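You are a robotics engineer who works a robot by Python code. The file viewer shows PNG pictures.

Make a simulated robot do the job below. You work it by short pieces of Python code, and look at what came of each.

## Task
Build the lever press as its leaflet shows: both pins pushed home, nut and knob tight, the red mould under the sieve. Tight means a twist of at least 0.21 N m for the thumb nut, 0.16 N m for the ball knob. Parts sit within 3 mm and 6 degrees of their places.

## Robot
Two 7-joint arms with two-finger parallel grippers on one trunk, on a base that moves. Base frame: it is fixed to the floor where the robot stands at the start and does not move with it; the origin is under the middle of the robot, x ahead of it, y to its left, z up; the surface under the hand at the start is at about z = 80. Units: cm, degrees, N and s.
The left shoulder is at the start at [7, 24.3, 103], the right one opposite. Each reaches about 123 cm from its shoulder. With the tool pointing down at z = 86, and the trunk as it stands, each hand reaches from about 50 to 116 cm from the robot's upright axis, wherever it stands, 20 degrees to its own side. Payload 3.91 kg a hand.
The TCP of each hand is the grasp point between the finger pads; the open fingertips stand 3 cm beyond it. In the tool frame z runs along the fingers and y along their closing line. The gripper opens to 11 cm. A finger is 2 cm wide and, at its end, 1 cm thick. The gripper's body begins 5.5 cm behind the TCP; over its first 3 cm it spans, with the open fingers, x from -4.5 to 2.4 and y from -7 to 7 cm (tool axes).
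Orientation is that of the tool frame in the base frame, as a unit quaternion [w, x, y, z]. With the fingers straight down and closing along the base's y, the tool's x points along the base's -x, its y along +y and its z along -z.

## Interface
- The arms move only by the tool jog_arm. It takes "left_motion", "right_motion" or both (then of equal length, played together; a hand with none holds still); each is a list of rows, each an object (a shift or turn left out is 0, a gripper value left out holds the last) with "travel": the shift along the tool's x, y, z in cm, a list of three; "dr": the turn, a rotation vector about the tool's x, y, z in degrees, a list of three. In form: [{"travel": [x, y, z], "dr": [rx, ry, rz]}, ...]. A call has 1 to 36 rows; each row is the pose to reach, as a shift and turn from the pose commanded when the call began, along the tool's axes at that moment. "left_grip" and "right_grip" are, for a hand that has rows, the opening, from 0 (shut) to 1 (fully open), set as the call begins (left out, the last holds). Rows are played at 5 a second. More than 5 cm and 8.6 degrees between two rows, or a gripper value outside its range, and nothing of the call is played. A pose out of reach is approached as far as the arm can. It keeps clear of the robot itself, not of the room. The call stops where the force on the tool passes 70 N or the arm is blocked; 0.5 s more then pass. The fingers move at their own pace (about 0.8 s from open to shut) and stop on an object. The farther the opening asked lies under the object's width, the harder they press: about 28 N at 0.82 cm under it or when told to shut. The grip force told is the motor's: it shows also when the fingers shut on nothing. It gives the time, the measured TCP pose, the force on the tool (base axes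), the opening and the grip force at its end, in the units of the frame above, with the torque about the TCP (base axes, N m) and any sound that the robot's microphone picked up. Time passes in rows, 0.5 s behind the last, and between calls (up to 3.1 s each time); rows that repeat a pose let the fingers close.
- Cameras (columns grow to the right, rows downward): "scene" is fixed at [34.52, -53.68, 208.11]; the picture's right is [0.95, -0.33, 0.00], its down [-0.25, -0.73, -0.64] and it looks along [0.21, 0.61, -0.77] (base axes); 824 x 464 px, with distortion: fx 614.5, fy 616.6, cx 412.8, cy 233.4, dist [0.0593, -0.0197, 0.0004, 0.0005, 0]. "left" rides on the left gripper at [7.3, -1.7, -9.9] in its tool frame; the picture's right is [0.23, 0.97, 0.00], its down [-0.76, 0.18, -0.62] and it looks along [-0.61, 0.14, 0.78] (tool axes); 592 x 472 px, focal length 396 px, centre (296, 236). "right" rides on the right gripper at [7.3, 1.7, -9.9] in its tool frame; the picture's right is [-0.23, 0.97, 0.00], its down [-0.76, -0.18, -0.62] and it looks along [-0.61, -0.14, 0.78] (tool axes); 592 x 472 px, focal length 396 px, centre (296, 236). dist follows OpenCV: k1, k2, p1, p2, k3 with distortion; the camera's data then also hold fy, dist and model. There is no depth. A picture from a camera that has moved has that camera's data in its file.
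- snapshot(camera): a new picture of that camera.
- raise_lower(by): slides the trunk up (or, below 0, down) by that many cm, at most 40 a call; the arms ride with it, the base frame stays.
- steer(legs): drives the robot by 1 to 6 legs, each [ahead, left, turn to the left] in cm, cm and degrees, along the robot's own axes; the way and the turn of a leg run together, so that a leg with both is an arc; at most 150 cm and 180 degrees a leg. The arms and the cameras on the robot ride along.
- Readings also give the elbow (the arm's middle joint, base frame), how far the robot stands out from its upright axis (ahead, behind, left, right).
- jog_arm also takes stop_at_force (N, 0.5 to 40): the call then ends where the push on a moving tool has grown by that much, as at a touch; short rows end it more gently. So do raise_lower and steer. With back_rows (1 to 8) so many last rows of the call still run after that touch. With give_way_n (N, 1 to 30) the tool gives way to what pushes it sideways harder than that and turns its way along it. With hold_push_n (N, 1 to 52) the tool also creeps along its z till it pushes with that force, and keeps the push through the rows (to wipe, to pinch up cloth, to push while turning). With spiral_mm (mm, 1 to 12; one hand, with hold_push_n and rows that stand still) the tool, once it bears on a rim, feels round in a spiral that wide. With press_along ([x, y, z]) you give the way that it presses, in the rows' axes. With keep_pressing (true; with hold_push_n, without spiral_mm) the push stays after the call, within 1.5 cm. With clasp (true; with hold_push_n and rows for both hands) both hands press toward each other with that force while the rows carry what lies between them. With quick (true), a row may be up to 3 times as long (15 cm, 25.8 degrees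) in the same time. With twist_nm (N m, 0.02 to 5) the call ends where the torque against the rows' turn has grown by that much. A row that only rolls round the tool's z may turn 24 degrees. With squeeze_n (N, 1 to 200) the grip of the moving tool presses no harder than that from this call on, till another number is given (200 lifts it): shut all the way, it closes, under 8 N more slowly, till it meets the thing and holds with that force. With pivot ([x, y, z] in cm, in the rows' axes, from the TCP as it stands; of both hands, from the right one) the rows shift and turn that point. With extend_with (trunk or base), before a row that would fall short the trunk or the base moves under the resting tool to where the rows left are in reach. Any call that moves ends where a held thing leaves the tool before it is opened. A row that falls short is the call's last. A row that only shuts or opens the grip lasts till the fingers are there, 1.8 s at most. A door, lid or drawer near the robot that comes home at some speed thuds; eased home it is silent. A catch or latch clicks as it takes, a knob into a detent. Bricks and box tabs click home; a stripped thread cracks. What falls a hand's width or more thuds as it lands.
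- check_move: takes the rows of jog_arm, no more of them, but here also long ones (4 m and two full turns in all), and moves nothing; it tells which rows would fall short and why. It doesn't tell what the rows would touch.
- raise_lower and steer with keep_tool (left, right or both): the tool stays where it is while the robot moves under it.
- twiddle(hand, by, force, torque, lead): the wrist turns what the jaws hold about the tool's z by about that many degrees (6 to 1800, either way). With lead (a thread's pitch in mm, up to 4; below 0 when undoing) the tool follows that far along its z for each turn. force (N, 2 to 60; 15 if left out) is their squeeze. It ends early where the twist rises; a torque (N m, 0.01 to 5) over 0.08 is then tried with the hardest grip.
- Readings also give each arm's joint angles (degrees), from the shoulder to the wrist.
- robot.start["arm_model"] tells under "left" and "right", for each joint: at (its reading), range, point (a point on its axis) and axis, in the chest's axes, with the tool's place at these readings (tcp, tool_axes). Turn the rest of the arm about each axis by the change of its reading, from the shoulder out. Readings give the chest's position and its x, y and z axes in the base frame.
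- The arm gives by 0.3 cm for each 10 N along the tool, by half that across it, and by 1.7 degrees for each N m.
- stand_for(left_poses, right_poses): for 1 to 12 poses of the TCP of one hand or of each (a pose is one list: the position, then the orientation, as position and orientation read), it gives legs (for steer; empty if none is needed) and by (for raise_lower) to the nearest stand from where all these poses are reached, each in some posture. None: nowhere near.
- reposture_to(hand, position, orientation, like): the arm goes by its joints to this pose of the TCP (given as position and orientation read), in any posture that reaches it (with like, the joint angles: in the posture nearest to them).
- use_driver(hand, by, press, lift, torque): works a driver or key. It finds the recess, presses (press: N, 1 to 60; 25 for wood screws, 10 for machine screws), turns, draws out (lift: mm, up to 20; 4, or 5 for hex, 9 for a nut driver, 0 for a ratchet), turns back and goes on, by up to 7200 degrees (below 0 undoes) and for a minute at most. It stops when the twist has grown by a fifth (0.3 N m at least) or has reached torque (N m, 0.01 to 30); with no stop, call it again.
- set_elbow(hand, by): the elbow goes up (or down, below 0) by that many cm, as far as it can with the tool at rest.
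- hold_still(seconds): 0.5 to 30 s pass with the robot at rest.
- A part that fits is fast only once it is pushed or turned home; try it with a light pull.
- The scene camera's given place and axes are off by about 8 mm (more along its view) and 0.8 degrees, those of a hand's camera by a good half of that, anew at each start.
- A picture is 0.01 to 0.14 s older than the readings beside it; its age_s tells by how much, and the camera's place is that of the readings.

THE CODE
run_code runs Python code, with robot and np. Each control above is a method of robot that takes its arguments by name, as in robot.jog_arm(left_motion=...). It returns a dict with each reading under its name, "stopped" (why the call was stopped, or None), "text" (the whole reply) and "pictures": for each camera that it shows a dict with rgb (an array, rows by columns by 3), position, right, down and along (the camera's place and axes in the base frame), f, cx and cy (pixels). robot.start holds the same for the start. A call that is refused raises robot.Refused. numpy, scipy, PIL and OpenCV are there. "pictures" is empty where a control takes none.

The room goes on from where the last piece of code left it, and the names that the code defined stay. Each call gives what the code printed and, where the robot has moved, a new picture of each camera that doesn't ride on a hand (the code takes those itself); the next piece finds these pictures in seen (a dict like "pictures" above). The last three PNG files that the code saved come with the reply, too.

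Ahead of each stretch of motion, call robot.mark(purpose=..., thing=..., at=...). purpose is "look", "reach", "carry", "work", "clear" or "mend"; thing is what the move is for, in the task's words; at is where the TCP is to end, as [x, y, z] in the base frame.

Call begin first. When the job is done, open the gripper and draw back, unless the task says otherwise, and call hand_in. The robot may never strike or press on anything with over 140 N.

Request:
begin()

```text
The code runs in /workdir/runs/start0.
time_s: 0.0
left_position: [47.04, 49.03, 116.69]
left_orientation: [0.0, 0.001, 1.0, 0.0]
left_ft_force: [0.5, 0.8, -0.2]
left_moment: [-0.01, -0.01, 0.0]
left_opening: 10.98
left_finger_force: 0.2
left_joint angles: [13.1, 108.3, 18.0, 122.3, 122.7, -104.8, 37.4]
left_elbow: [6.27, 75.2, 121.43]
right_position: [72.62, 1.54, 112.84]
right_orientation: [0.0, 0.001, 1.0, 0.0]
right_ft_force: [0.0, 0.0, 0.4]
right_moment: [0.01, -0.01, 0.03]
right_opening: 10.99
right_finger_force: 0.1
right_joint angles: [96.7, 22.4, -66.1, 95.7, -80.7, 115.2, -103.4]
right_elbow: [57.54, -41.86, 110.55]
trunk travel left (down, up): [-47.5, 46.5]
robot x, y, heading: [0.07, -0.07, 0.0]
stands out: [78.1, 27.0, 85.2, 50.4]
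chest position: [0.84, 0.37, 103.0]
chest axes: [[1.0, 0.0, -0.0076], [0.0, 1.0, -0.0034], [0.0076, 0.0034, 1.0]]
at 0 s; pictures: scene
```

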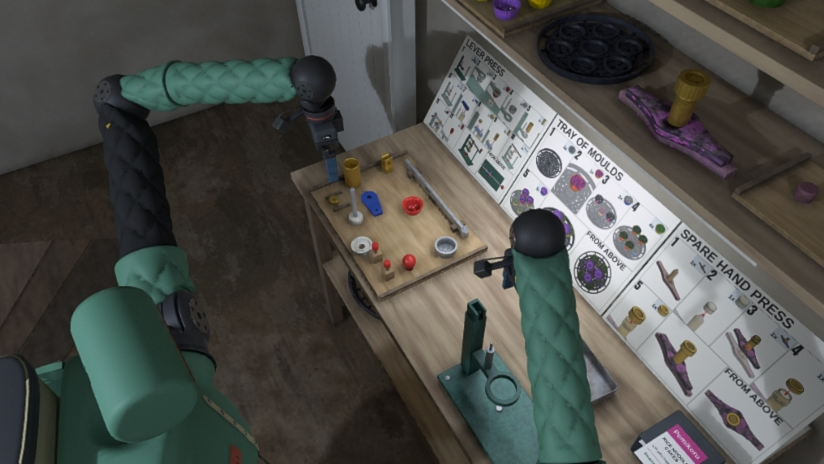

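```python
import cv2, json
from PIL import Image
def save(p,name,scale=1,crop=None):
    im=p['rgb'] if isinstance(p,dict) else p
    if crop is not None:
        x0,y0,x1,y1=crop; im=im[y0:y1,x0:x1]
    im=Image.fromarray(im)
    if scale!=1: im=im.resize((int(im.width*scale),int(im.height*scale)),Image.LANCZOS)
    im.save(name)
print(robot.start.keys())
print(robot.start['arm_model'])
S0=robot.start['pictures']['scene']
print({k:v for k,v in S0.items() if k!='rgb'})
L0=robot.snapshot(camera='left')['pictures']['left']
R0=robot.snapshot(camera='right')['pictures']['right']
print({k:v for k,v in L0.items() if k!='rgb'})
print({k:v for k,v in R0.items() if k!='rgb'})
save(L0,'l.png',2);save(R0,'r.png',2);save(S0,'s.png',4,(280,20,600,310))
```

```text
dict_keys(['stopped', 'text', 'time_s', 'left_position', 'left_orientation', 'left_ft_force', 'left_moment', 'left_opening', 'left_finger_force', 'left_joint angles', 'left_elbow', 'right_position', 'right_orientation', 'right_ft_force', 'right_moment', 'right_opening', 'right_finger_force', 'right_joint angles', 'right_elbow', 'trunk travel left (down, up)', 'robot x, y, heading', 'stands out', 'chest position', 'chest axes', 'pictures', 'arm_model'])
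{'left': {'at': [13.06, 108.33, 18.0, 122.26, 122.65, -104.85, 37.44], 'range': [[-66.0, 170.0], [-23.0, 147.0], [-147.0, 147.0], [2.0, 144.0], [-164.0, 164.0], [-115.0, 115.0], [-172.0, 172.0]], 'point': [[6.22, 15.24, 0.17], [6.22, 23.9, 0.2], [5.03, 39.29, 5.21], [5.43, 74.82, 18.79], [19.09, 68.18, 24.98], [45.0, 48.16, 33.93], [45.08, 48.19, 28.43]], 'axis': [[0.0, -1.0, -0.0034], [0.9724, -0.0008, 0.2334], [0.0734, -0.9482, -0.309], [0.5112, 0.3018, -0.8047], [-0.7633, 0.5898, -0.2637], [-0.6084, -0.7935, -0.0136], [-0.0144, -0.0061, 0.9999]], 'slides': [False, False, False, False, False, False, False], 'tcp': [45.27, 48.27, 14.93], 'tool_axes': [[-0.9999, 0.0007, -0.0144], [0.0007, 1.0, 0.0061], [0.0144, 0.0061, -0.9999]]}, 'right': {'at': [96.72, 22.4, -66.13, 95.67, -80.73, 115.24, -103.39], 'range': [[-66.0, 170.0], [-23.0, 147.0], [-147.0, 147.0], [2.0, 144.0], [-164.0, 164.0], [-115.0, 115.0], [-172.0, 172.0]], 'point': [[6.22, -15.93, 0.07], [6.22, -24.6, 0.04], [21.1, -30.79, 1.88], [56.93, -42.09, 7.86], [63.67, -29.17, 15.38], [70.57, 0.62, 30.12], [70.65, 0.65, 24.62]], 'axis': [[0.0, -1.0, -0.0034], [0.1245, 0.0033, -0.9922], [0.9174, -0.3814, 0.1138], [-0.2669, -0.3771, 0.8869], [0.2033, 0.8776, 0.4343], [-0.9727, 0.2316, -0.0126], [0.0143, 0.0055, -0.9999]], 'slides': [False, False, False, False, False, False, False], 'tcp': [70.84, 0.72, 11.12], 'tool_axes': [[-0.9999, 0.0, -0.0143], [0.0, 1.0, 0.0055], [0.0143, 0.0055, -0.9999]]}}
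{'position': array([ 34.52, -53.68, 208.11]), 'right': array([ 0.9453, -0.3261,  0.    ]), 'down': array([-0.2504, -0.7259, -0.6406]), 'along': array([ 0.2089,  0.6055, -0.7679]), 'f': 614.5, 'cx': 412.8, 'cy': 233.4, 'fy': 616.6, 'dist': array([ 0.0593, -0.0197,  0.0004,  0.0005,  0.    ]), 'model': 'radial', 'age_s': 0.048}
{'position': array([ 39.67,  47.36, 126.57]), 'right': array([-0.2278,  0.9737, -0.002 ]), 'down': array([0.7616, 0.1795, 0.6227]), 'along': array([ 0.6067,  0.1404, -0.7824]), 'f': 395.5, 'cx': 296.0, 'cy': 236.0, 'age_s': 0.034}
{'position': array([ 65.17,   3.23, 122.76]), 'right': array([ 2.278e-01,  9.737e-01, -4.000e-04]), 'down': array([ 0.7614, -0.1779,  0.6234]), 'along': array([ 0.6069, -0.1423, -0.7819]), 'f': 395.5, 'cx': 296.0, 'cy': 236.0, 'age_s': 0.026}
at 0 s; pictures: l.png, r.png, s.png
```

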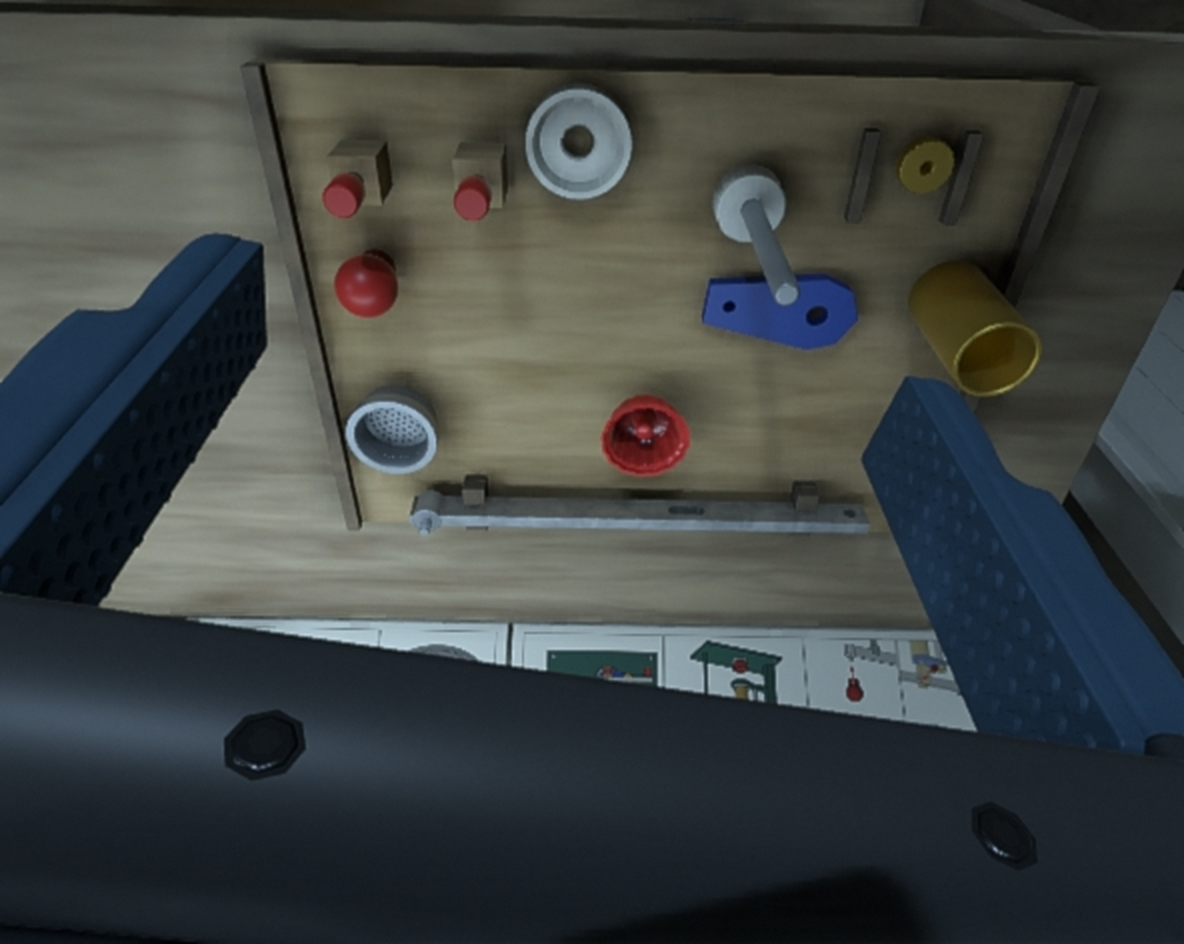

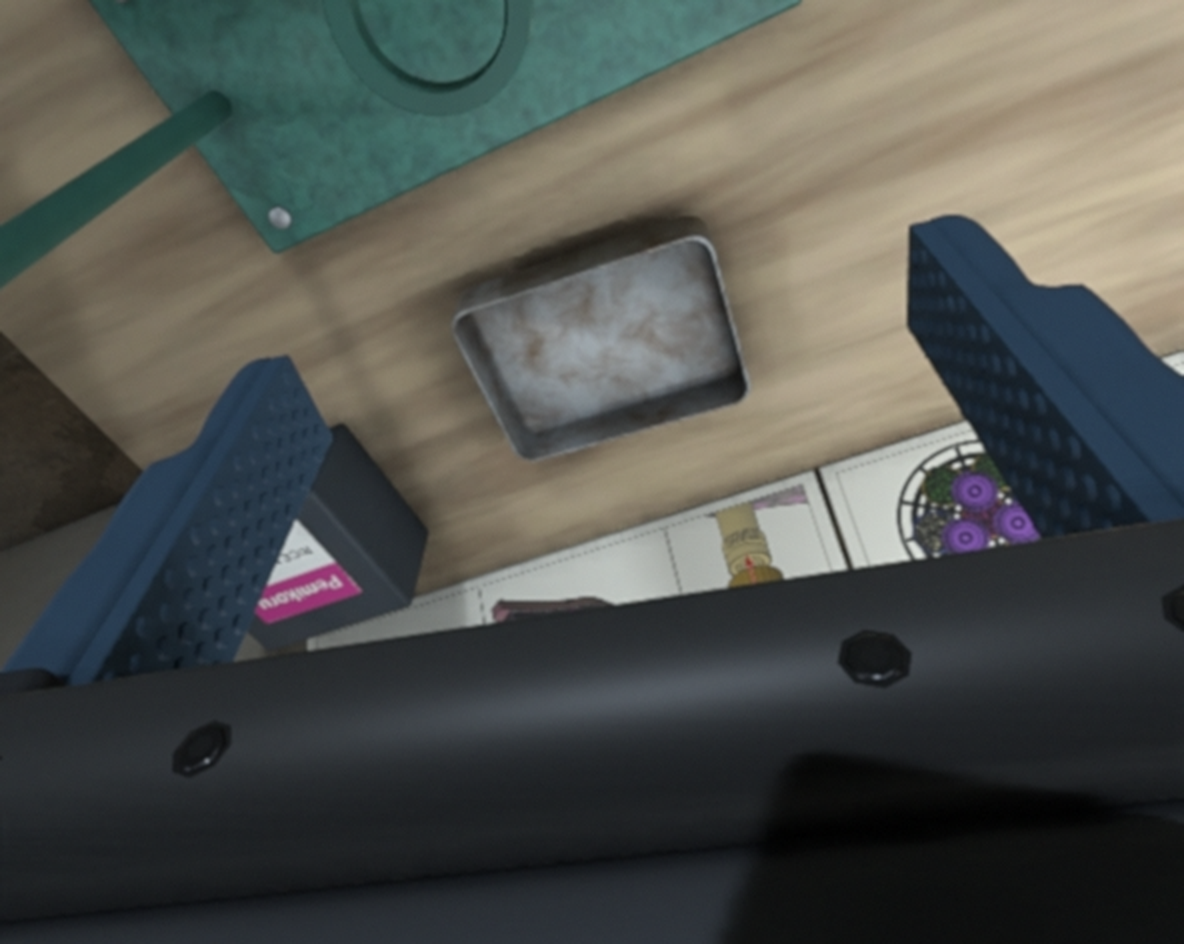

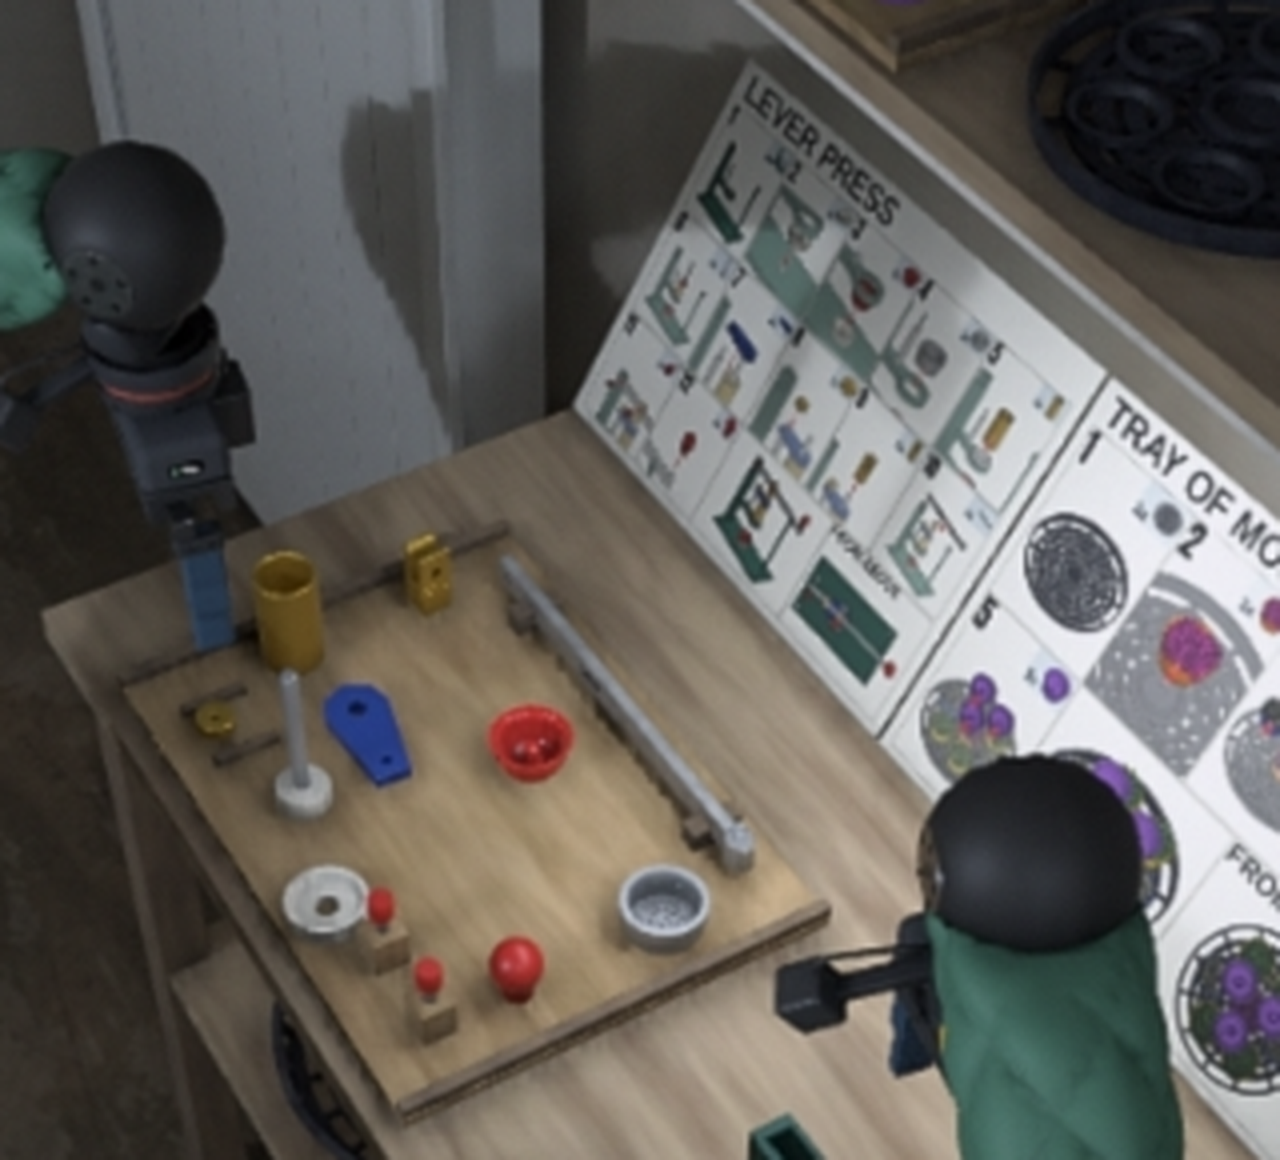

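```python
from scipy.spatial.transform import Rotation as Rot
def ray(p,u,v):
    if 'dist' in p and p.get('dist') is not None:
        K=np.array([[p['f'],0,p['cx']],[0,p.get('fy',p['f']),p['cy']],[0,0,1]])
        xy=cv2.undistortPoints(np.array([[[u,v]]],float),K,np.array(p['dist'],float))[0,0]
    else:
        xy=np.array([(u-p['cx'])/p['f'],(v-p['cy'])/p['f']])
    d=np.array(p['along'])+xy[0]*np.array(p['right'])+xy[1]*np.array(p['down'])
    return np.array(p['position'],float),d/np.linalg.norm(d)
def onz(p,u,v,z):
    o,d=ray(p,u,v); return o+d*(z-o[2])/d[2]
def proj(p,X):
    X=np.array(X,float)-p['position']
    z=X@p['along']; x=X@p['right']/z; y=X@p['down']/z
    if 'dist' in p and p.get('dist') is not None:
        k1,k2,p1,p2,k3=p['dist']; r2=x*x+y*y; s=1+k1*r2+k2*r2*r2
        x,y=x*s+2*p1*x*y+p2*(r2+2*x*x), y*s+p1*(r2+2*y*y)+2*p2*x*y
    return np.stack([p['cx']+p['f']*x,p['cy']+p.get('fy',p['f'])*y],-1)
def tri(*obs):
    A=np.zeros((3,3));b=np.zeros(3);R=[]
    for p,u,v in obs:
        o,d=ray(p,u,v);M=np.eye(3)-np.outer(d,d);A+=M;b+=M@o;R.append((o,M))
    X=np.linalg.solve(A,b)
    return X,[round(float(np.linalg.norm(M@(X-o))),2) for o,M in R]
np.set_printoptions(precision=2,suppress=True)
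for n,uv in dict(lfBL=(423,122),lfBR=(500,204),tblc=(291,173),tray1=(311,192),tray2=(380,299),tray3=(487,248),tray4=(407,152),base1=(438,377),base2=(475,362)).items():
    print(n,onz(S0,*uv,80))
def s4(x,y): return (280+x/4-.375,20+y/4-.375)
for n,(a,b) in dict(pin1=((428,968),(342,196)),pin2=((380,898),(471,200)),plg=((290,676),(786,292)),cyl=((286,571),(997,358)),sieve=((664,900),(391,436)),mould=((531,735),(646,440)),knob=((517,962),(366,286)),nut=((215,715),(926,168)),cup=((326,895),(578,143)),hole=((357,708),(816,316)),lf=((880,738),(511,624))).items():
    print(n,*tri((S0,*s4(*a)),(L0,b[0]/2-.25,b[1]/2-.25)))
save(S0,'s.png',5,(400,270,640,464))
save(S0,'s2.png',8,(415,25,565,210))
```

```text
lfBL [87.48 89.88 80.  ]
lfBR [96.15 49.49 80.  ]
tblc [42.96 80.9  80.  ]
tray1 [46.77 71.45 80.  ]
tray2 [54.73 29.95 80.  ]
tray3 [86.38 36.14 80.  ]
tray4 [78.2  78.35 80.  ]
base1 [60.99  5.55 80.  ]
base2 [70.38  6.28 80.  ]
pin1 [58.28 37.54 83.56] [0.81, 0.81]
pin2 [57.13 44.41 82.99] [0.83, 0.83]
plg [56.56 62.23 86.55] [0.55, 0.55]
cyl [61.28 82.06 77.33] [0.21, 0.21]
sieve [76.24 40.75 79.82] [0.23, 0.23]
mould [73.33 59.33 78.14] [0.09, 0.09]
knob [64.79 38.48 80.38] [0.58, 0.58]
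nut [52.06 72.69 73.43] [1.08, 1.08]
cup [54.43 49.76 78.02] [1.05, 1.05]
hole [62.92 69.74 73.74] [0.42, 0.42]
lf [98.09 52.81 76.3 ] [0.33, 0.33]
at 0 s; pictures: s.png, s2.png
```

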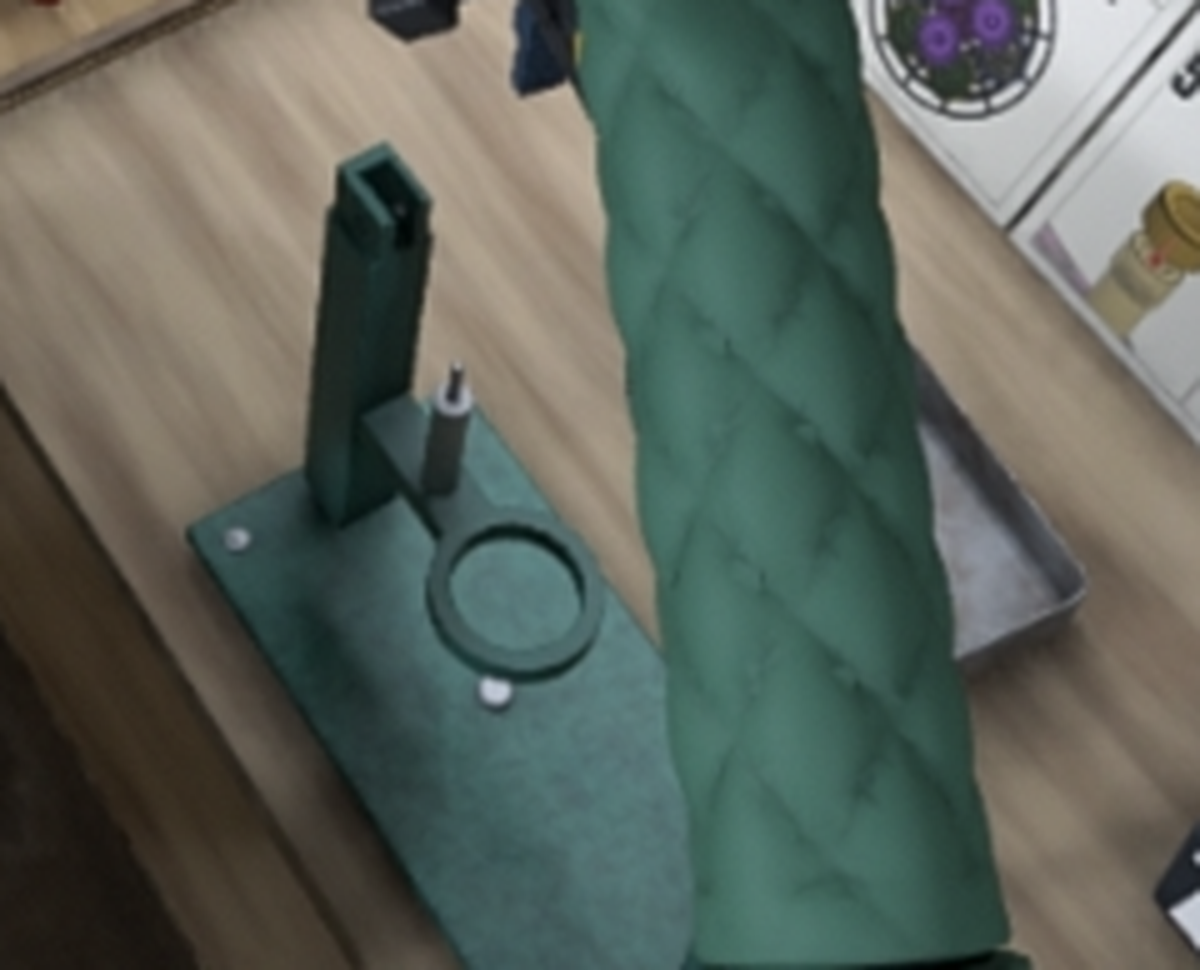

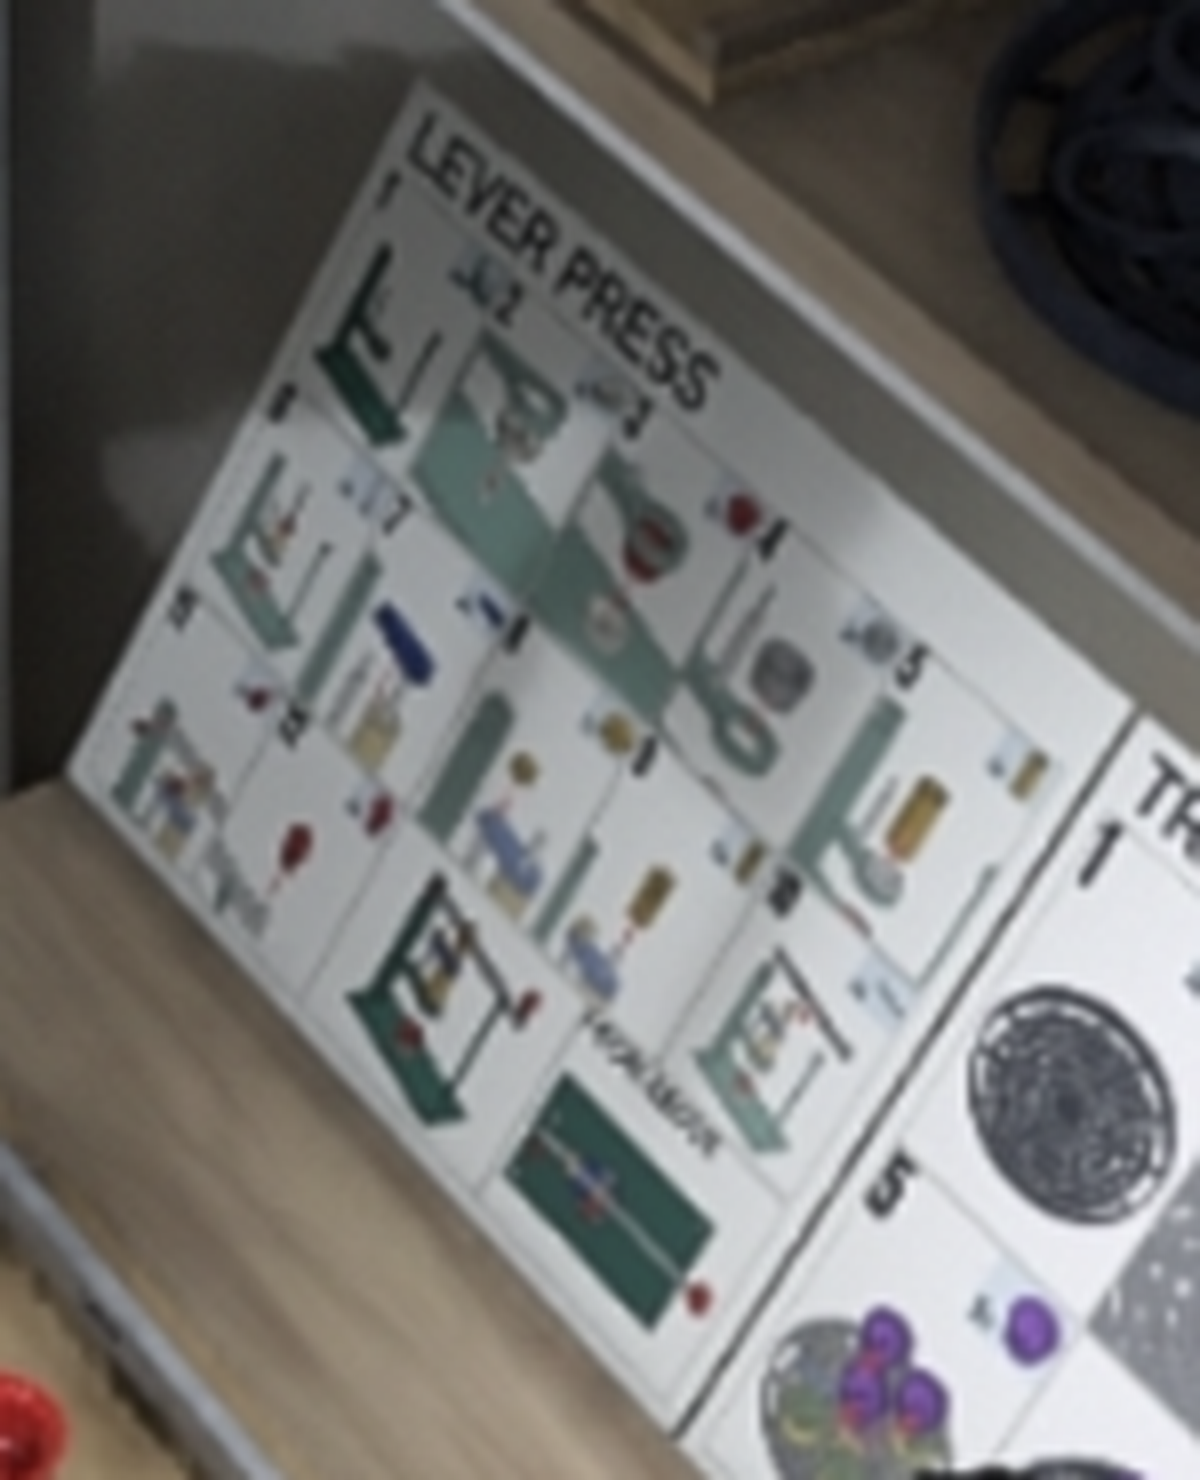

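```python
from scipy.optimize import least_squares
def s8(x,y): return (415+x/8-.44,25+y/8-.44)
cor=[s8(66,775),s8(675,1440),s8(1138,712),s8(420,82)]
def lfmodel(q):
    x,y,yaw,lean,w,h=q
    e1=np.array([np.sin(yaw),-np.cos(yaw),0]); n=np.array([np.cos(yaw),np.sin(yaw),0])
    e2=n*np.sin(lean)+np.array([0,0,1])*np.cos(lean)
    o=np.array([x,y,79.])
    return np.array([o,o+w*e1,o+w*e1+h*e2,o+h*e2])
r=least_squares(lambda q:(proj(S0,lfmodel(q))-np.array(cor)).ravel(),[88,90,.2,.3,42,30])
print(r.x,np.degrees(r.x[2:4]),r.fun);LF=lfmodel(r.x);print(LF)
# shelf edge
for z in (110,115,120): print(z,onz(S0,445,0,z),onz(S0,824,318,z))

def Q2R(q): return Rot.from_quat([q[1],q[2],q[3],q[0]])
def R2Q(R): 
    q=R.as_quat(); return [float(q[3]),float(q[0]),float(q[1]),float(q[2])]
ST=dict(robot.start)
def upd(r):
    for k,v in r.items():
        if k not in('pictures','text'): ST[k]=v
    return r
def pose(h): return np.array(ST[h+'_position'],float),Q2R(ST[h+'_orientation'])
RD=Rot.from_matrix(np.diag([-1,1,-1.]))
def Rz(a): return Rot.from_euler('z',a,degrees=True)
def Ry(a): return Rot.from_euler('y',a,degrees=True)
def Rx(a): return Rot.from_euler('x',a,degrees=True)
CAM={}
for h,P in (('left',L0),('right',R0)):
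    p,R=pose(h)
    CAM[h]=dict(t=R.inv().apply(P['position']-p),M=R.inv().as_matrix()@np.array([P['right'],P['down'],P['along']]).T)
    print(CAM[h])
def vcam(h,p,R):
    M=R.as_matrix()@CAM[h]['M']
    return dict(position=np.array(p)+R.apply(CAM[h]['t']),right=M[:,0],down=M[:,1],along=M[:,2],f=395.5,cx=296.,cy=236.)
for pos,yaw,pitch in (((72,70,99),10,42),((72,70,101),5,45),((74,70,100),0,45)):
    R=Rz(yaw)*Ry(-pitch)*RD
    c=vcam('left',pos,R);print(pos,yaw,pitch,c['position'],proj(c,LF).ravel())
```

```text
[87.95 91.25  0.2   0.51 41.82 30.2 ] [11.46 29.35] [ 0.08  0.09 -0.09 -0.11  0.09  0.09 -0.09 -0.08]
[[ 87.95  91.25  79.  ]
 [ 96.26  50.26  79.  ]
 [110.76  53.21 105.32]
 [102.45  94.19 105.32]]
110 [100.02 106.57 110.  ] [125.7  -19.76 110.  ]
115 [ 96.69  98.4  115.  ] [121.05 -21.49 115.  ]
120 [ 93.35  90.24 120.  ] [116.4  -23.22 120.  ]
{'t': array([ 7.37, -1.68, -9.88]), 'M': array([[ 0.23, -0.76, -0.61],
       [ 0.97,  0.18,  0.14],
       [ 0.  , -0.62,  0.78]])}
{'t': array([ 7.45,  1.68, -9.92]), 'M': array([[-0.23, -0.76, -0.61],
       [ 0.97, -0.18, -0.14],
       [ 0.  , -0.62,  0.78]])}
(72, 70, 99) 10 42 [ 60.39  66.24 101.41] [480.52  93.24  11.41 -18.23  19.42 300.84 390.01 356.15]
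(72, 70, 101) 5 45 [ 60.    67.26 102.78] [519.07  52.17  49.95 -36.43  67.61 270.64 421.96 329.38]
(74, 70, 100) 0 45 [ 61.8   68.32 101.78] [568.03  41.98  71.26 -21.18  94.58 284.06 461.53 347.24]
at 0 s; pictures: none, as the robot has not moved
```

```python
from scipy.spatial.transform import Slerp
CMD={h:pose(h) for h in('left','right')}
def dense(start,wps,blend=3.):
    P=[np.array(start[0],float)]+[np.array(w[0],float) for w in wps]
    Rs=[start[1]]+[w[1] for w in wps]
    pts=[];rs=[]
    for i in range(len(P)-1):
        L=max(np.linalg.norm(P[i+1]-P[i]),np.degrees((Rs[i].inv()*Rs[i+1]).magnitude())*0.55)
        n=max(2,int(L/0.1))
        rv=(Rs[i].inv()*Rs[i+1]).as_rotvec()
        for t in np.arange(n)/n:
            pts.append(P[i]+(P[i+1]-P[i])*t); rs.append((Rs[i]*Rot.from_rotvec(rv*t)).as_quat())
    pts.append(P[-1]);rs.append(Rs[-1].as_quat())
    pts=np.array(pts);rs=np.array(rs)
    for i in range(1,len(rs)):
        if rs[i]@rs[i-1]<0: rs[i]*=-1
    k=int(blend/0.1)
    if k>0 and len(wps)>1:
        A=np.hstack([pts,rs]);B=A.copy()
        for i in range(len(A)):
            m=min(k,i,len(A)-1-i); B[i]=A[i-m:i+m+1].mean(0)
        pts,rs=B[:,:3],B[:,3:]
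    return pts,Rot.from_quat(rs)
def plan(h,wps,v=4.0,w=7.5,blend=3.,n=None,ease=True,start=None):
    pts,rs=dense(start or CMD[h],wps,blend)
    ds=np.maximum(np.linalg.norm(np.diff(pts,axis=0),axis=1)/v,np.degrees((rs[:-1].inv()*rs[1:]).magnitude())/w)+1e-9
    s=np.r_[0,np.cumsum(ds)]
    N=n or max(1,int(np.ceil(s[-1]+(2 if ease else 0)-1e-6)))
    t=np.arange(1,N+1)
    if ease and N>=4:
        vel=np.ones(N);vel[0]=.45;vel[-1]=.3;vel[-2]=.65;vel[1]=min(vel[1],.85)
        f=np.cumsum(vel)/vel.sum()
    else: f=t/N
    sl=Slerp(s,rs);out=[]
    for x in f*s[-1]:
        x=min(x,s[-1]); out.append((np.array([np.interp(x,s,pts[:,j]) for j in range(3)]),sl(x)))
    return out
def torows(h,poses):
    p0,R0_=CMD[h]
    return [dict(travel=[float(a) for a in R0_.inv().apply(p-p0)],dr=[float(a) for a in np.degrees((R0_.inv()*R).as_rotvec())]) for p,R in poses]
def brief(r,hs=('left','right')):
    if r.get('stopped'): print('STOPPED:',r['stopped'])
    for h in hs:
        p,R=pose(h); e=(R*RD.inv()).as_euler('ZYX',degrees=True)
        print(h,'p',p,'ypr',e,'F',ST[h+'_ft_force'],'M',ST[h+'_moment'],'open',ST[h+'_opening'],'gf',ST[h+'_finger_force'],'J',ST[h+'_joint angles'])
    known=('time_s','left_','right_','trunk','robot x','stands','chest')
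    ex=[l for l in r['text'].split('\n') if not l.startswith(known)]
    if ex: print('\n'.join(ex))
def play(poses,grips=None,quiet=False,**kw):
    # poses: {hand:[(p,R)..]}
    args=dict(kw)
    for h in poses:
        args[h+'_motion']=torows(h,poses[h])
        if grips and grips.get(h) is not None: args[h+'_grip']=float(grips[h])
    r=upd(robot.jog_arm(**args))
    for h in poses:
        p,R=pose(h);pt,Rt=poses[h][-1]
        if r.get('stopped') or np.linalg.norm(p-pt)>1.0 or any(k in kw for k in('hold_push_n','give_way_n','pivot')): CMD[h]=(p,R)
        else: CMD[h]=(np.array(pt),Rt)
    if not quiet: brief(r,list(poses))
    return r
def go(h,wps,grip=None,v=4.0,w=7.5,blend=3.,n=None,ease=True,hold=0,quiet=False,**kw):
    ps=plan(h,wps,v,w,blend,n,ease); ps+= [ps[-1]]*hold
    while True:
        part,ps=ps[:36],ps[36:]
        r=play({h:part},{h:grip},quiet=quiet or bool(ps),**kw)
        if not ps: return r
        if r.get('stopped'): brief(r,[h]); return r
def chk(h,wps):
    r=robot.check_move(**{h+'_motion':torows(h,wps)}); print(r['text']); return r
def snap(h):
    r=robot.snapshot(camera=h); return r['pictures'][h]
def cam2tool(h,cpos,M):
    R=Rot.from_matrix(M@CAM[h]['M'].T); return np.array(cpos)-R.apply(CAM[h]['t']),R
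e1=(LF[1]-LF[0])/41.82;e2=(LF[3]-LF[0])/30.2;nl=np.cross(e1,e2);print(nl)
def lfview(a,b,d,tilt=0):
    # camera facing leaflet coordinate (a,b) at pixel (296,140)
    tgt=LF[0]+e1*a+e2*b
    M=np.array([-e1,e2,-nl]).T
    Rr=Rot.from_rotvec(M[:,0]*np.radians(tilt)).as_matrix()
    M=Rr@M
    dirn=M@np.array([0,(150-236)/395.5,1.])
    return cam2tool('left',tgt-dirn*d,M)
for tilt in(0,10,-10):
  p,R=lfview(23,13,33,tilt);print(p,(R*RD.inv()).as_euler('ZYX',degrees=True),proj(vcam('left',p,R),LF).ravel(),vcam('left',p,R)['position'])
```

```text
[-0.85 -0.17  0.49]
[ 84.54  67.05 106.45] [ -2.83 -21.49   5.45] [571.7   -5.81  70.41  -5.83  70.42 356.16 571.7  356.17] [ 74.02  64.96 112.75]
[ 87.5   67.65 108.73] [ -2.11 -11.78   2.94] [554.05  11.89  84.85  11.87  47.97 364.67 599.14 364.68] [ 78.21  65.81 116.8 ]
[ 82.01  66.54 103.68] [ -4.11 -31.15   8.32] [591.95 -21.02  53.84 -21.05  89.15 343.32 548.82 343.32] [ 70.58  64.26 108.03]
at 0 s; pictures: none, as the robot has not moved
```

```python
p,R=lfview(23.5,13.5,33,-3)
chk('left',[(p,R)])
robot.mark(purpose='look',thing='leaflet of the lever press',at=[float(a) for a in p])
go('left',[(p,R)])
L1=snap('left')
save(L1['rgb'][::-1,::-1],'l.png',2.5)
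```

```text
every row is in reach
left p [ 83.97  66.43 106.09] ypr [ -2.82 -24.26   6.  ] F [-0.4, -1.0, -0.6] M [0.01, 0.0, 0.01] open 10.98 gf 0.1 J [-31.1, 121.7, 27.3, 84.9, 107.1, -61.5, 11.0]
left joints allow a turn about the tool's z of: [180.0, -180.0]
at 3 s; pictures: scene, l.png
```

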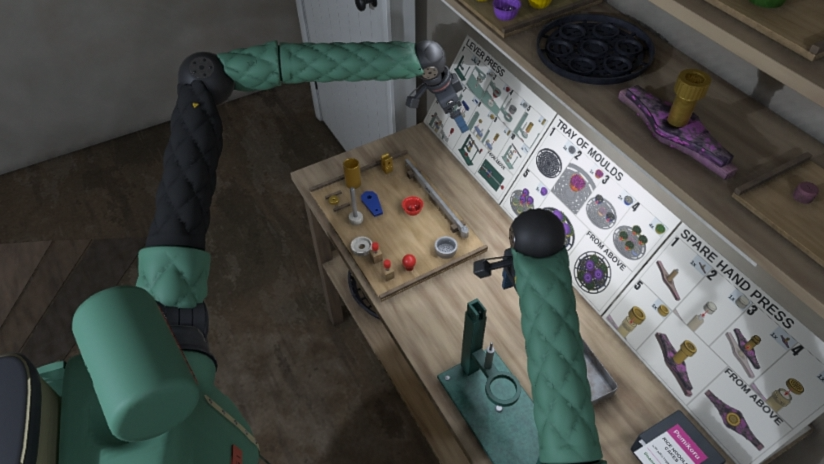

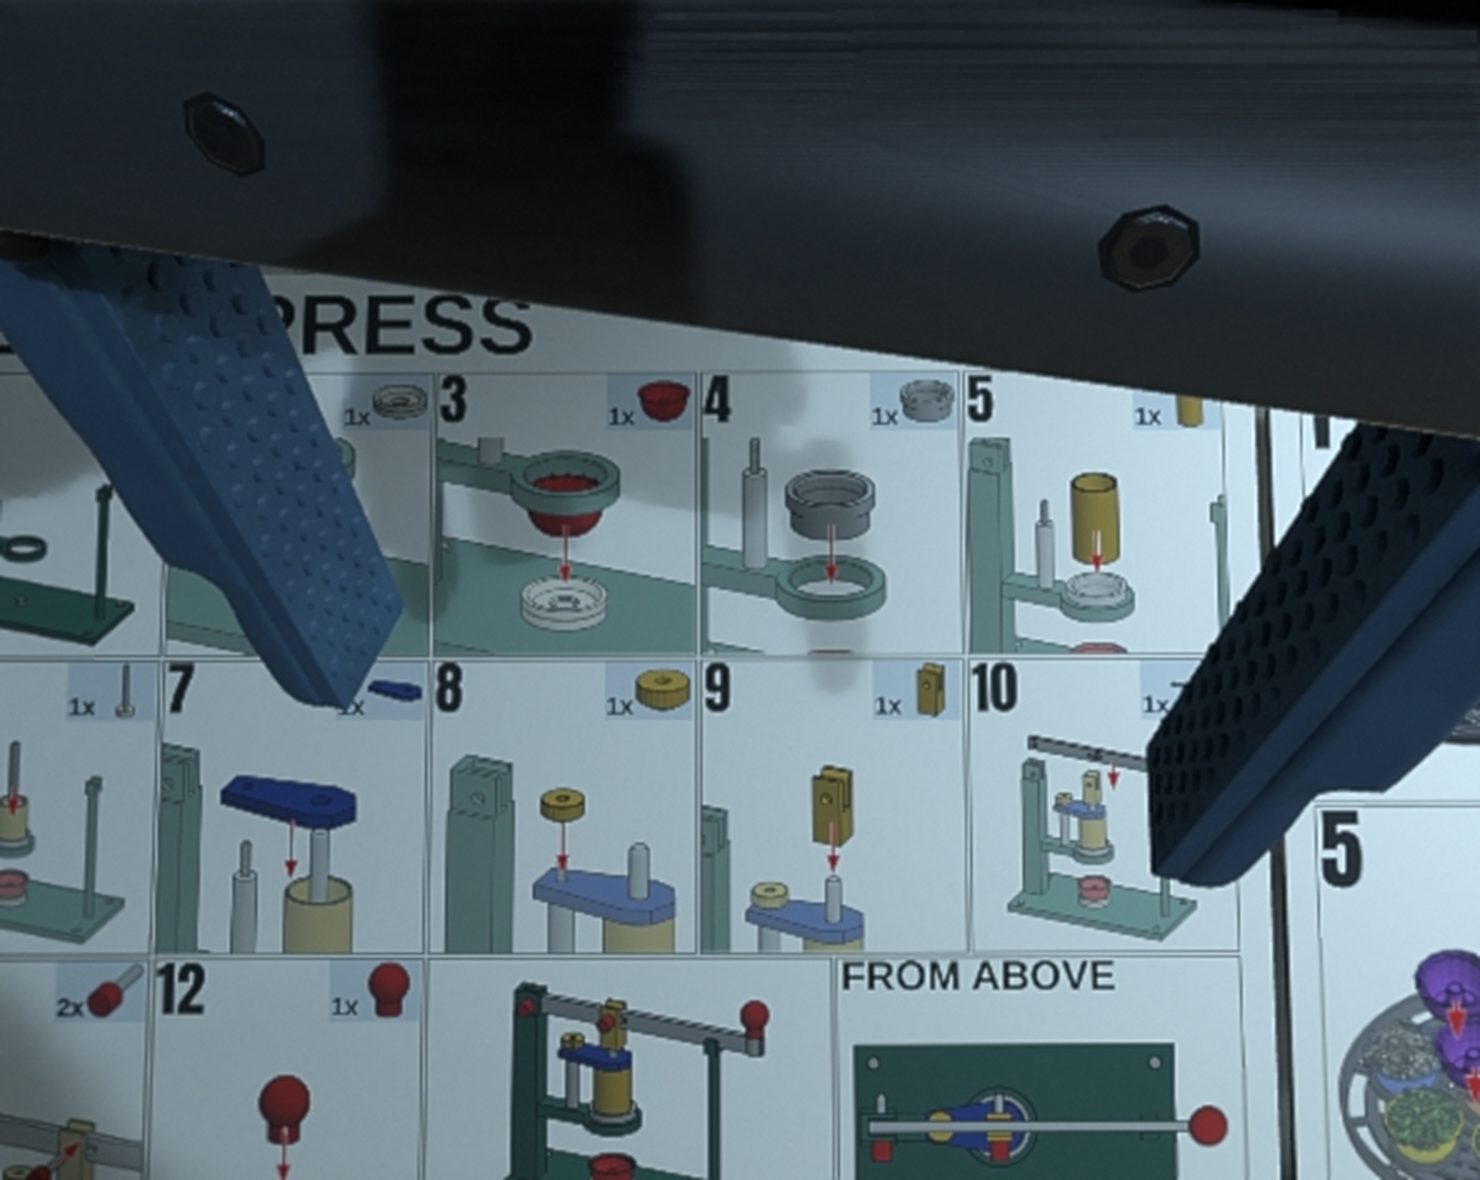

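```python
def avg(h,n=4):
    Ps=[snap(h) for i in range(n)]
    P=dict(Ps[-1]); P['rgb']=np.mean([q['rgb'].astype(float) for q in Ps],0).round().astype(np.uint8); return P
L1=avg('left')
im=L1['rgb'][::-1,::-1]
def gam(im,g=0.7): return (255*(im/255.)**g).astype(np.uint8)
save(gam(im),'a.png',5,(170,375,510,472))
save(gam(im),'b.png',4.5,(160,145,500,385))
def inv(x,y): return (591-(x/2.5-.3),471-(y/2.5-.3))
print(tri((S0,*s8(1138,712)),(L1,*inv(1262,420))))
```

```text
(array([111.08,  53.73, 102.84]), [1.58, 1.58])
at 3 s; pictures: a.png, b.png
```

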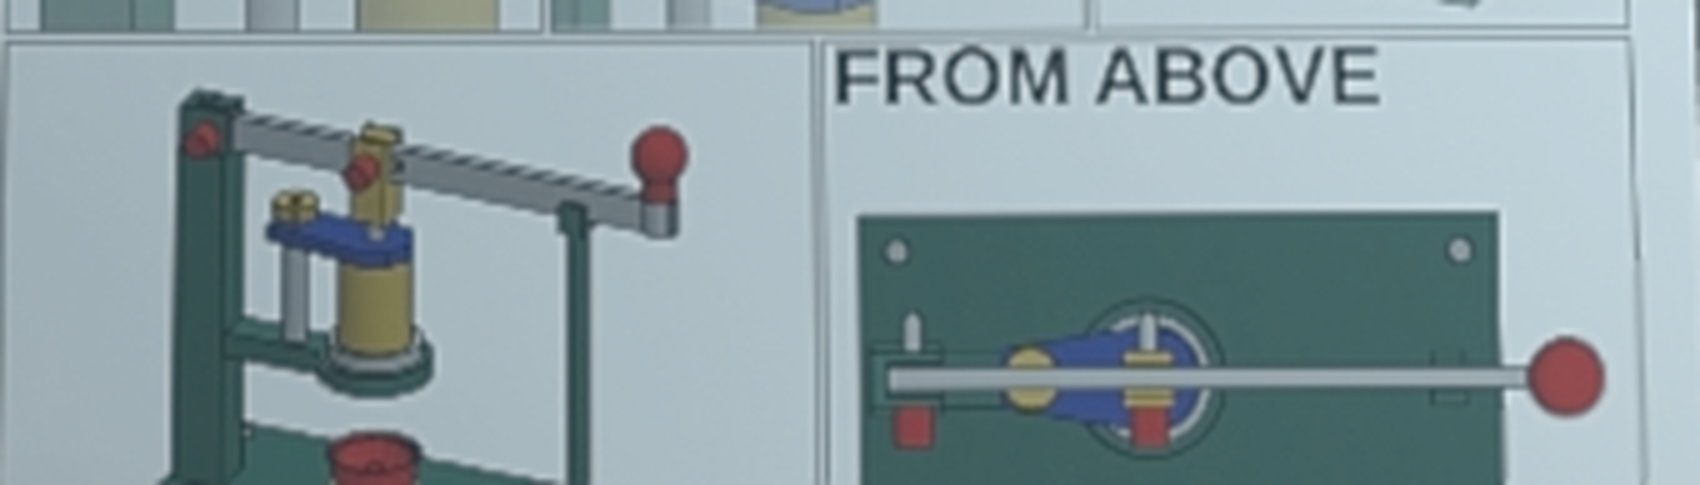

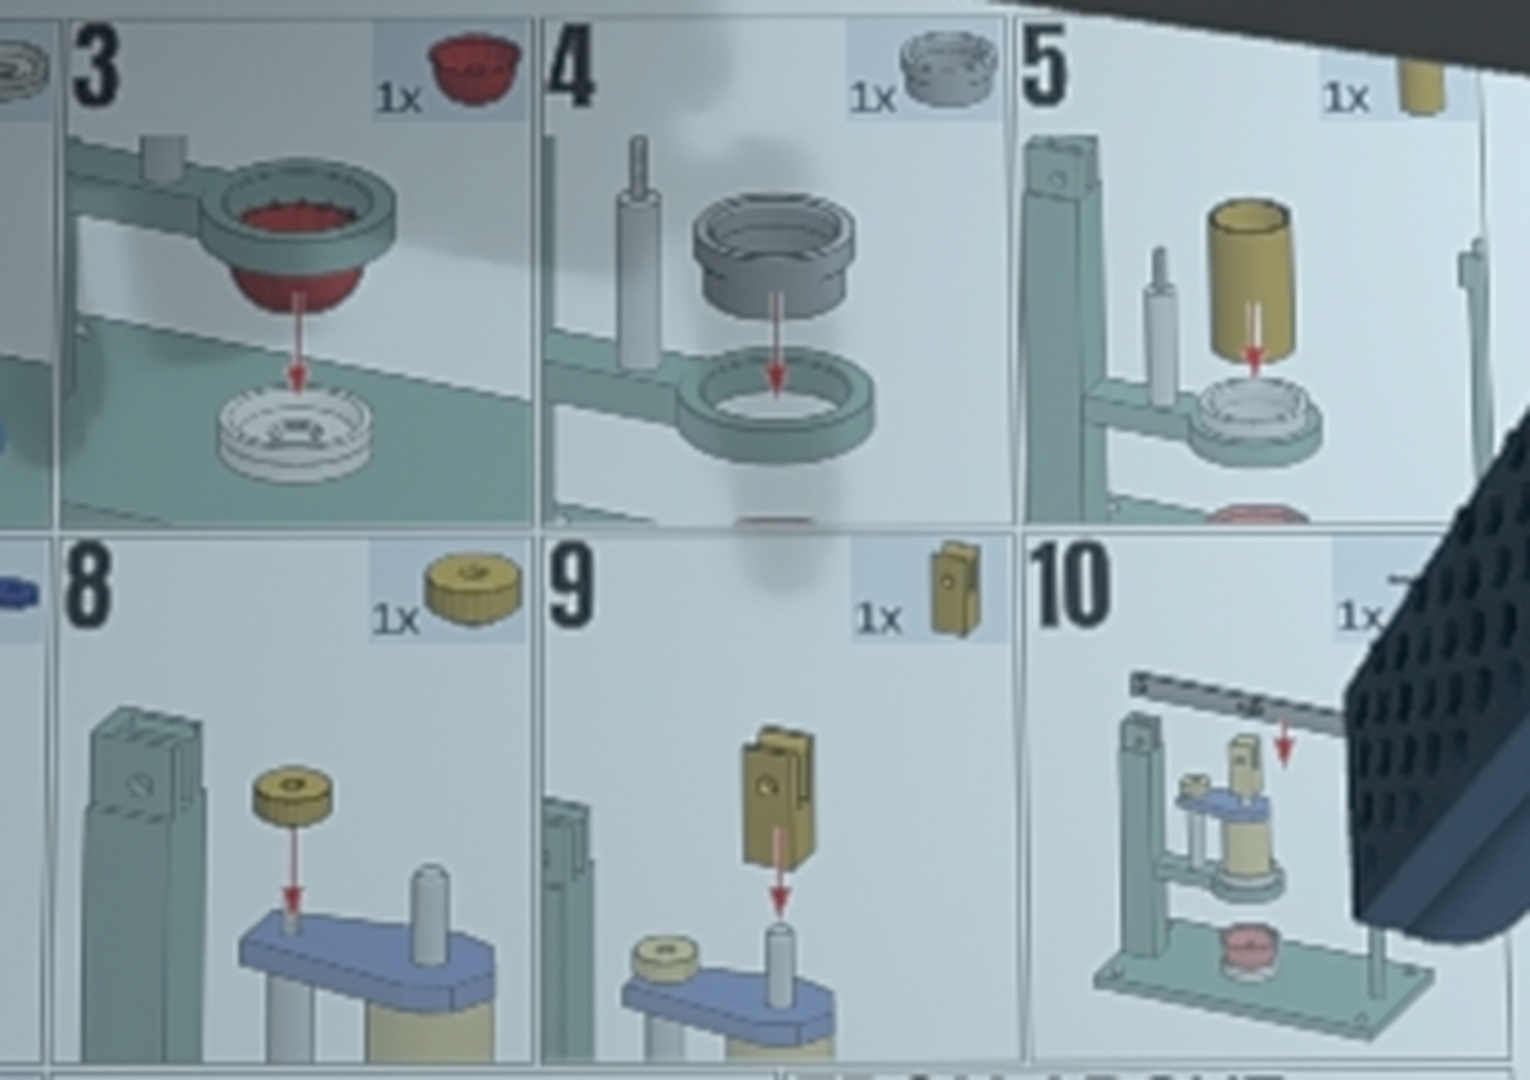

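```python
p,R=pose('left');print(R.inv().apply(L1['position']-p), R.inv().as_matrix()@np.array([L1['right'],L1['down'],L1['along']]).T)
print([robot.hold_still.__doc__])
def s5(x,y): return (400+x/5-.4,270+y/5-.4)
for zt in (76,78,80):
    b=onz(S0,*s5(340,527),zt+1); print(zt,'post foot',b,'peg',onz(S0,*s5(495,690),zt+1.5),'corner',onz(S0,*s5(187,528),zt+1), 'R0 corner',onz(R0,138,125,zt+1),'R0 screw',onz(R0,140,108.5,zt+1),'rest',onz(R0,112,52,zt+1))
    o,d=ray(S0,*s5(385,228));t=((b-o)[:2]@d[:2])/(d[:2]@d[:2]);print('  top',o+d*t)
print('ring',tri((S0,*s5(515,590)),(R0,213,5)))
print('tin',tri((S0,*s5(1085,590)),(R0,263,229)))
# fingertips in tool frame
for h,P,uvs in (('left',L0,[(131,122),(132,172),(454,189),(431,229)]),('right',R0,[(455,113),(454,162),(144,178),(166,218)])):
    c=vcam(h,[0,0,0],Rot.identity())
    for (u,v) in uvs:
        o,d=ray(c,u,v); y=5.5*np.sign(d[1]+0.0); print(h,o+d*(y-o[1])/d[1])
save(gam(L0['rgb']),'a.png',5,(150,50,330,280));save(gam(L0['rgb']),'b.png',5,(330,50,530,280))
```

```text
[ 7.27 -1.63 -9.88] [[ 0.23 -0.76 -0.61]
 [ 0.97  0.18  0.14]
 [-0.   -0.62  0.78]]
[None]
76 post foot [68.3   5.17 77.  ] peg [71.69 -4.56 77.5 ] corner [61.55  7.43 77.  ] R0 corner [ 79.62 -19.79  77.  ] R0 screw [ 77.82 -18.61  77.  ] rest [ 71.43 -18.65  77.  ]
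  top [ 68.37   5.13 102.66]
78 post foot [67.78  4.28 79.  ] peg [71.12 -5.31 79.5 ] corner [61.14  6.5  79.  ] R0 corner [ 78.99 -18.79  79.  ] R0 screw [ 77.26 -17.66  79.  ] rest [ 71.16 -17.7   79.  ]
  top [ 67.85   4.24 104.27]
80 post foot [67.27  3.38 81.  ] peg [70.55 -6.07 81.5 ] corner [60.73  5.57 81.  ] R0 corner [ 78.36 -17.78  81.  ] R0 screw [ 76.71 -16.7   81.  ] rest [ 70.89 -16.74  81.  ]
  top [ 67.33   3.34 105.88]
ring (array([69.9 , -4.55, 88.25]), [1.35, 1.35])
tin (array([98.22, -9.14, 77.96]), [0.51, 0.51])
left [ 1.55 -5.5   1.7 ]
left [-0.21 -5.5   1.68]
left [1.38 5.5  2.22]
left [-0.49  5.5   2.24]
right [1.68 5.5  2.3 ]
right [-0.1   5.5   2.31]
right [ 1.46 -5.5   2.88]
right [-0.43 -5.5   2.9 ]
at 3 s; pictures: a.png, b.png
```

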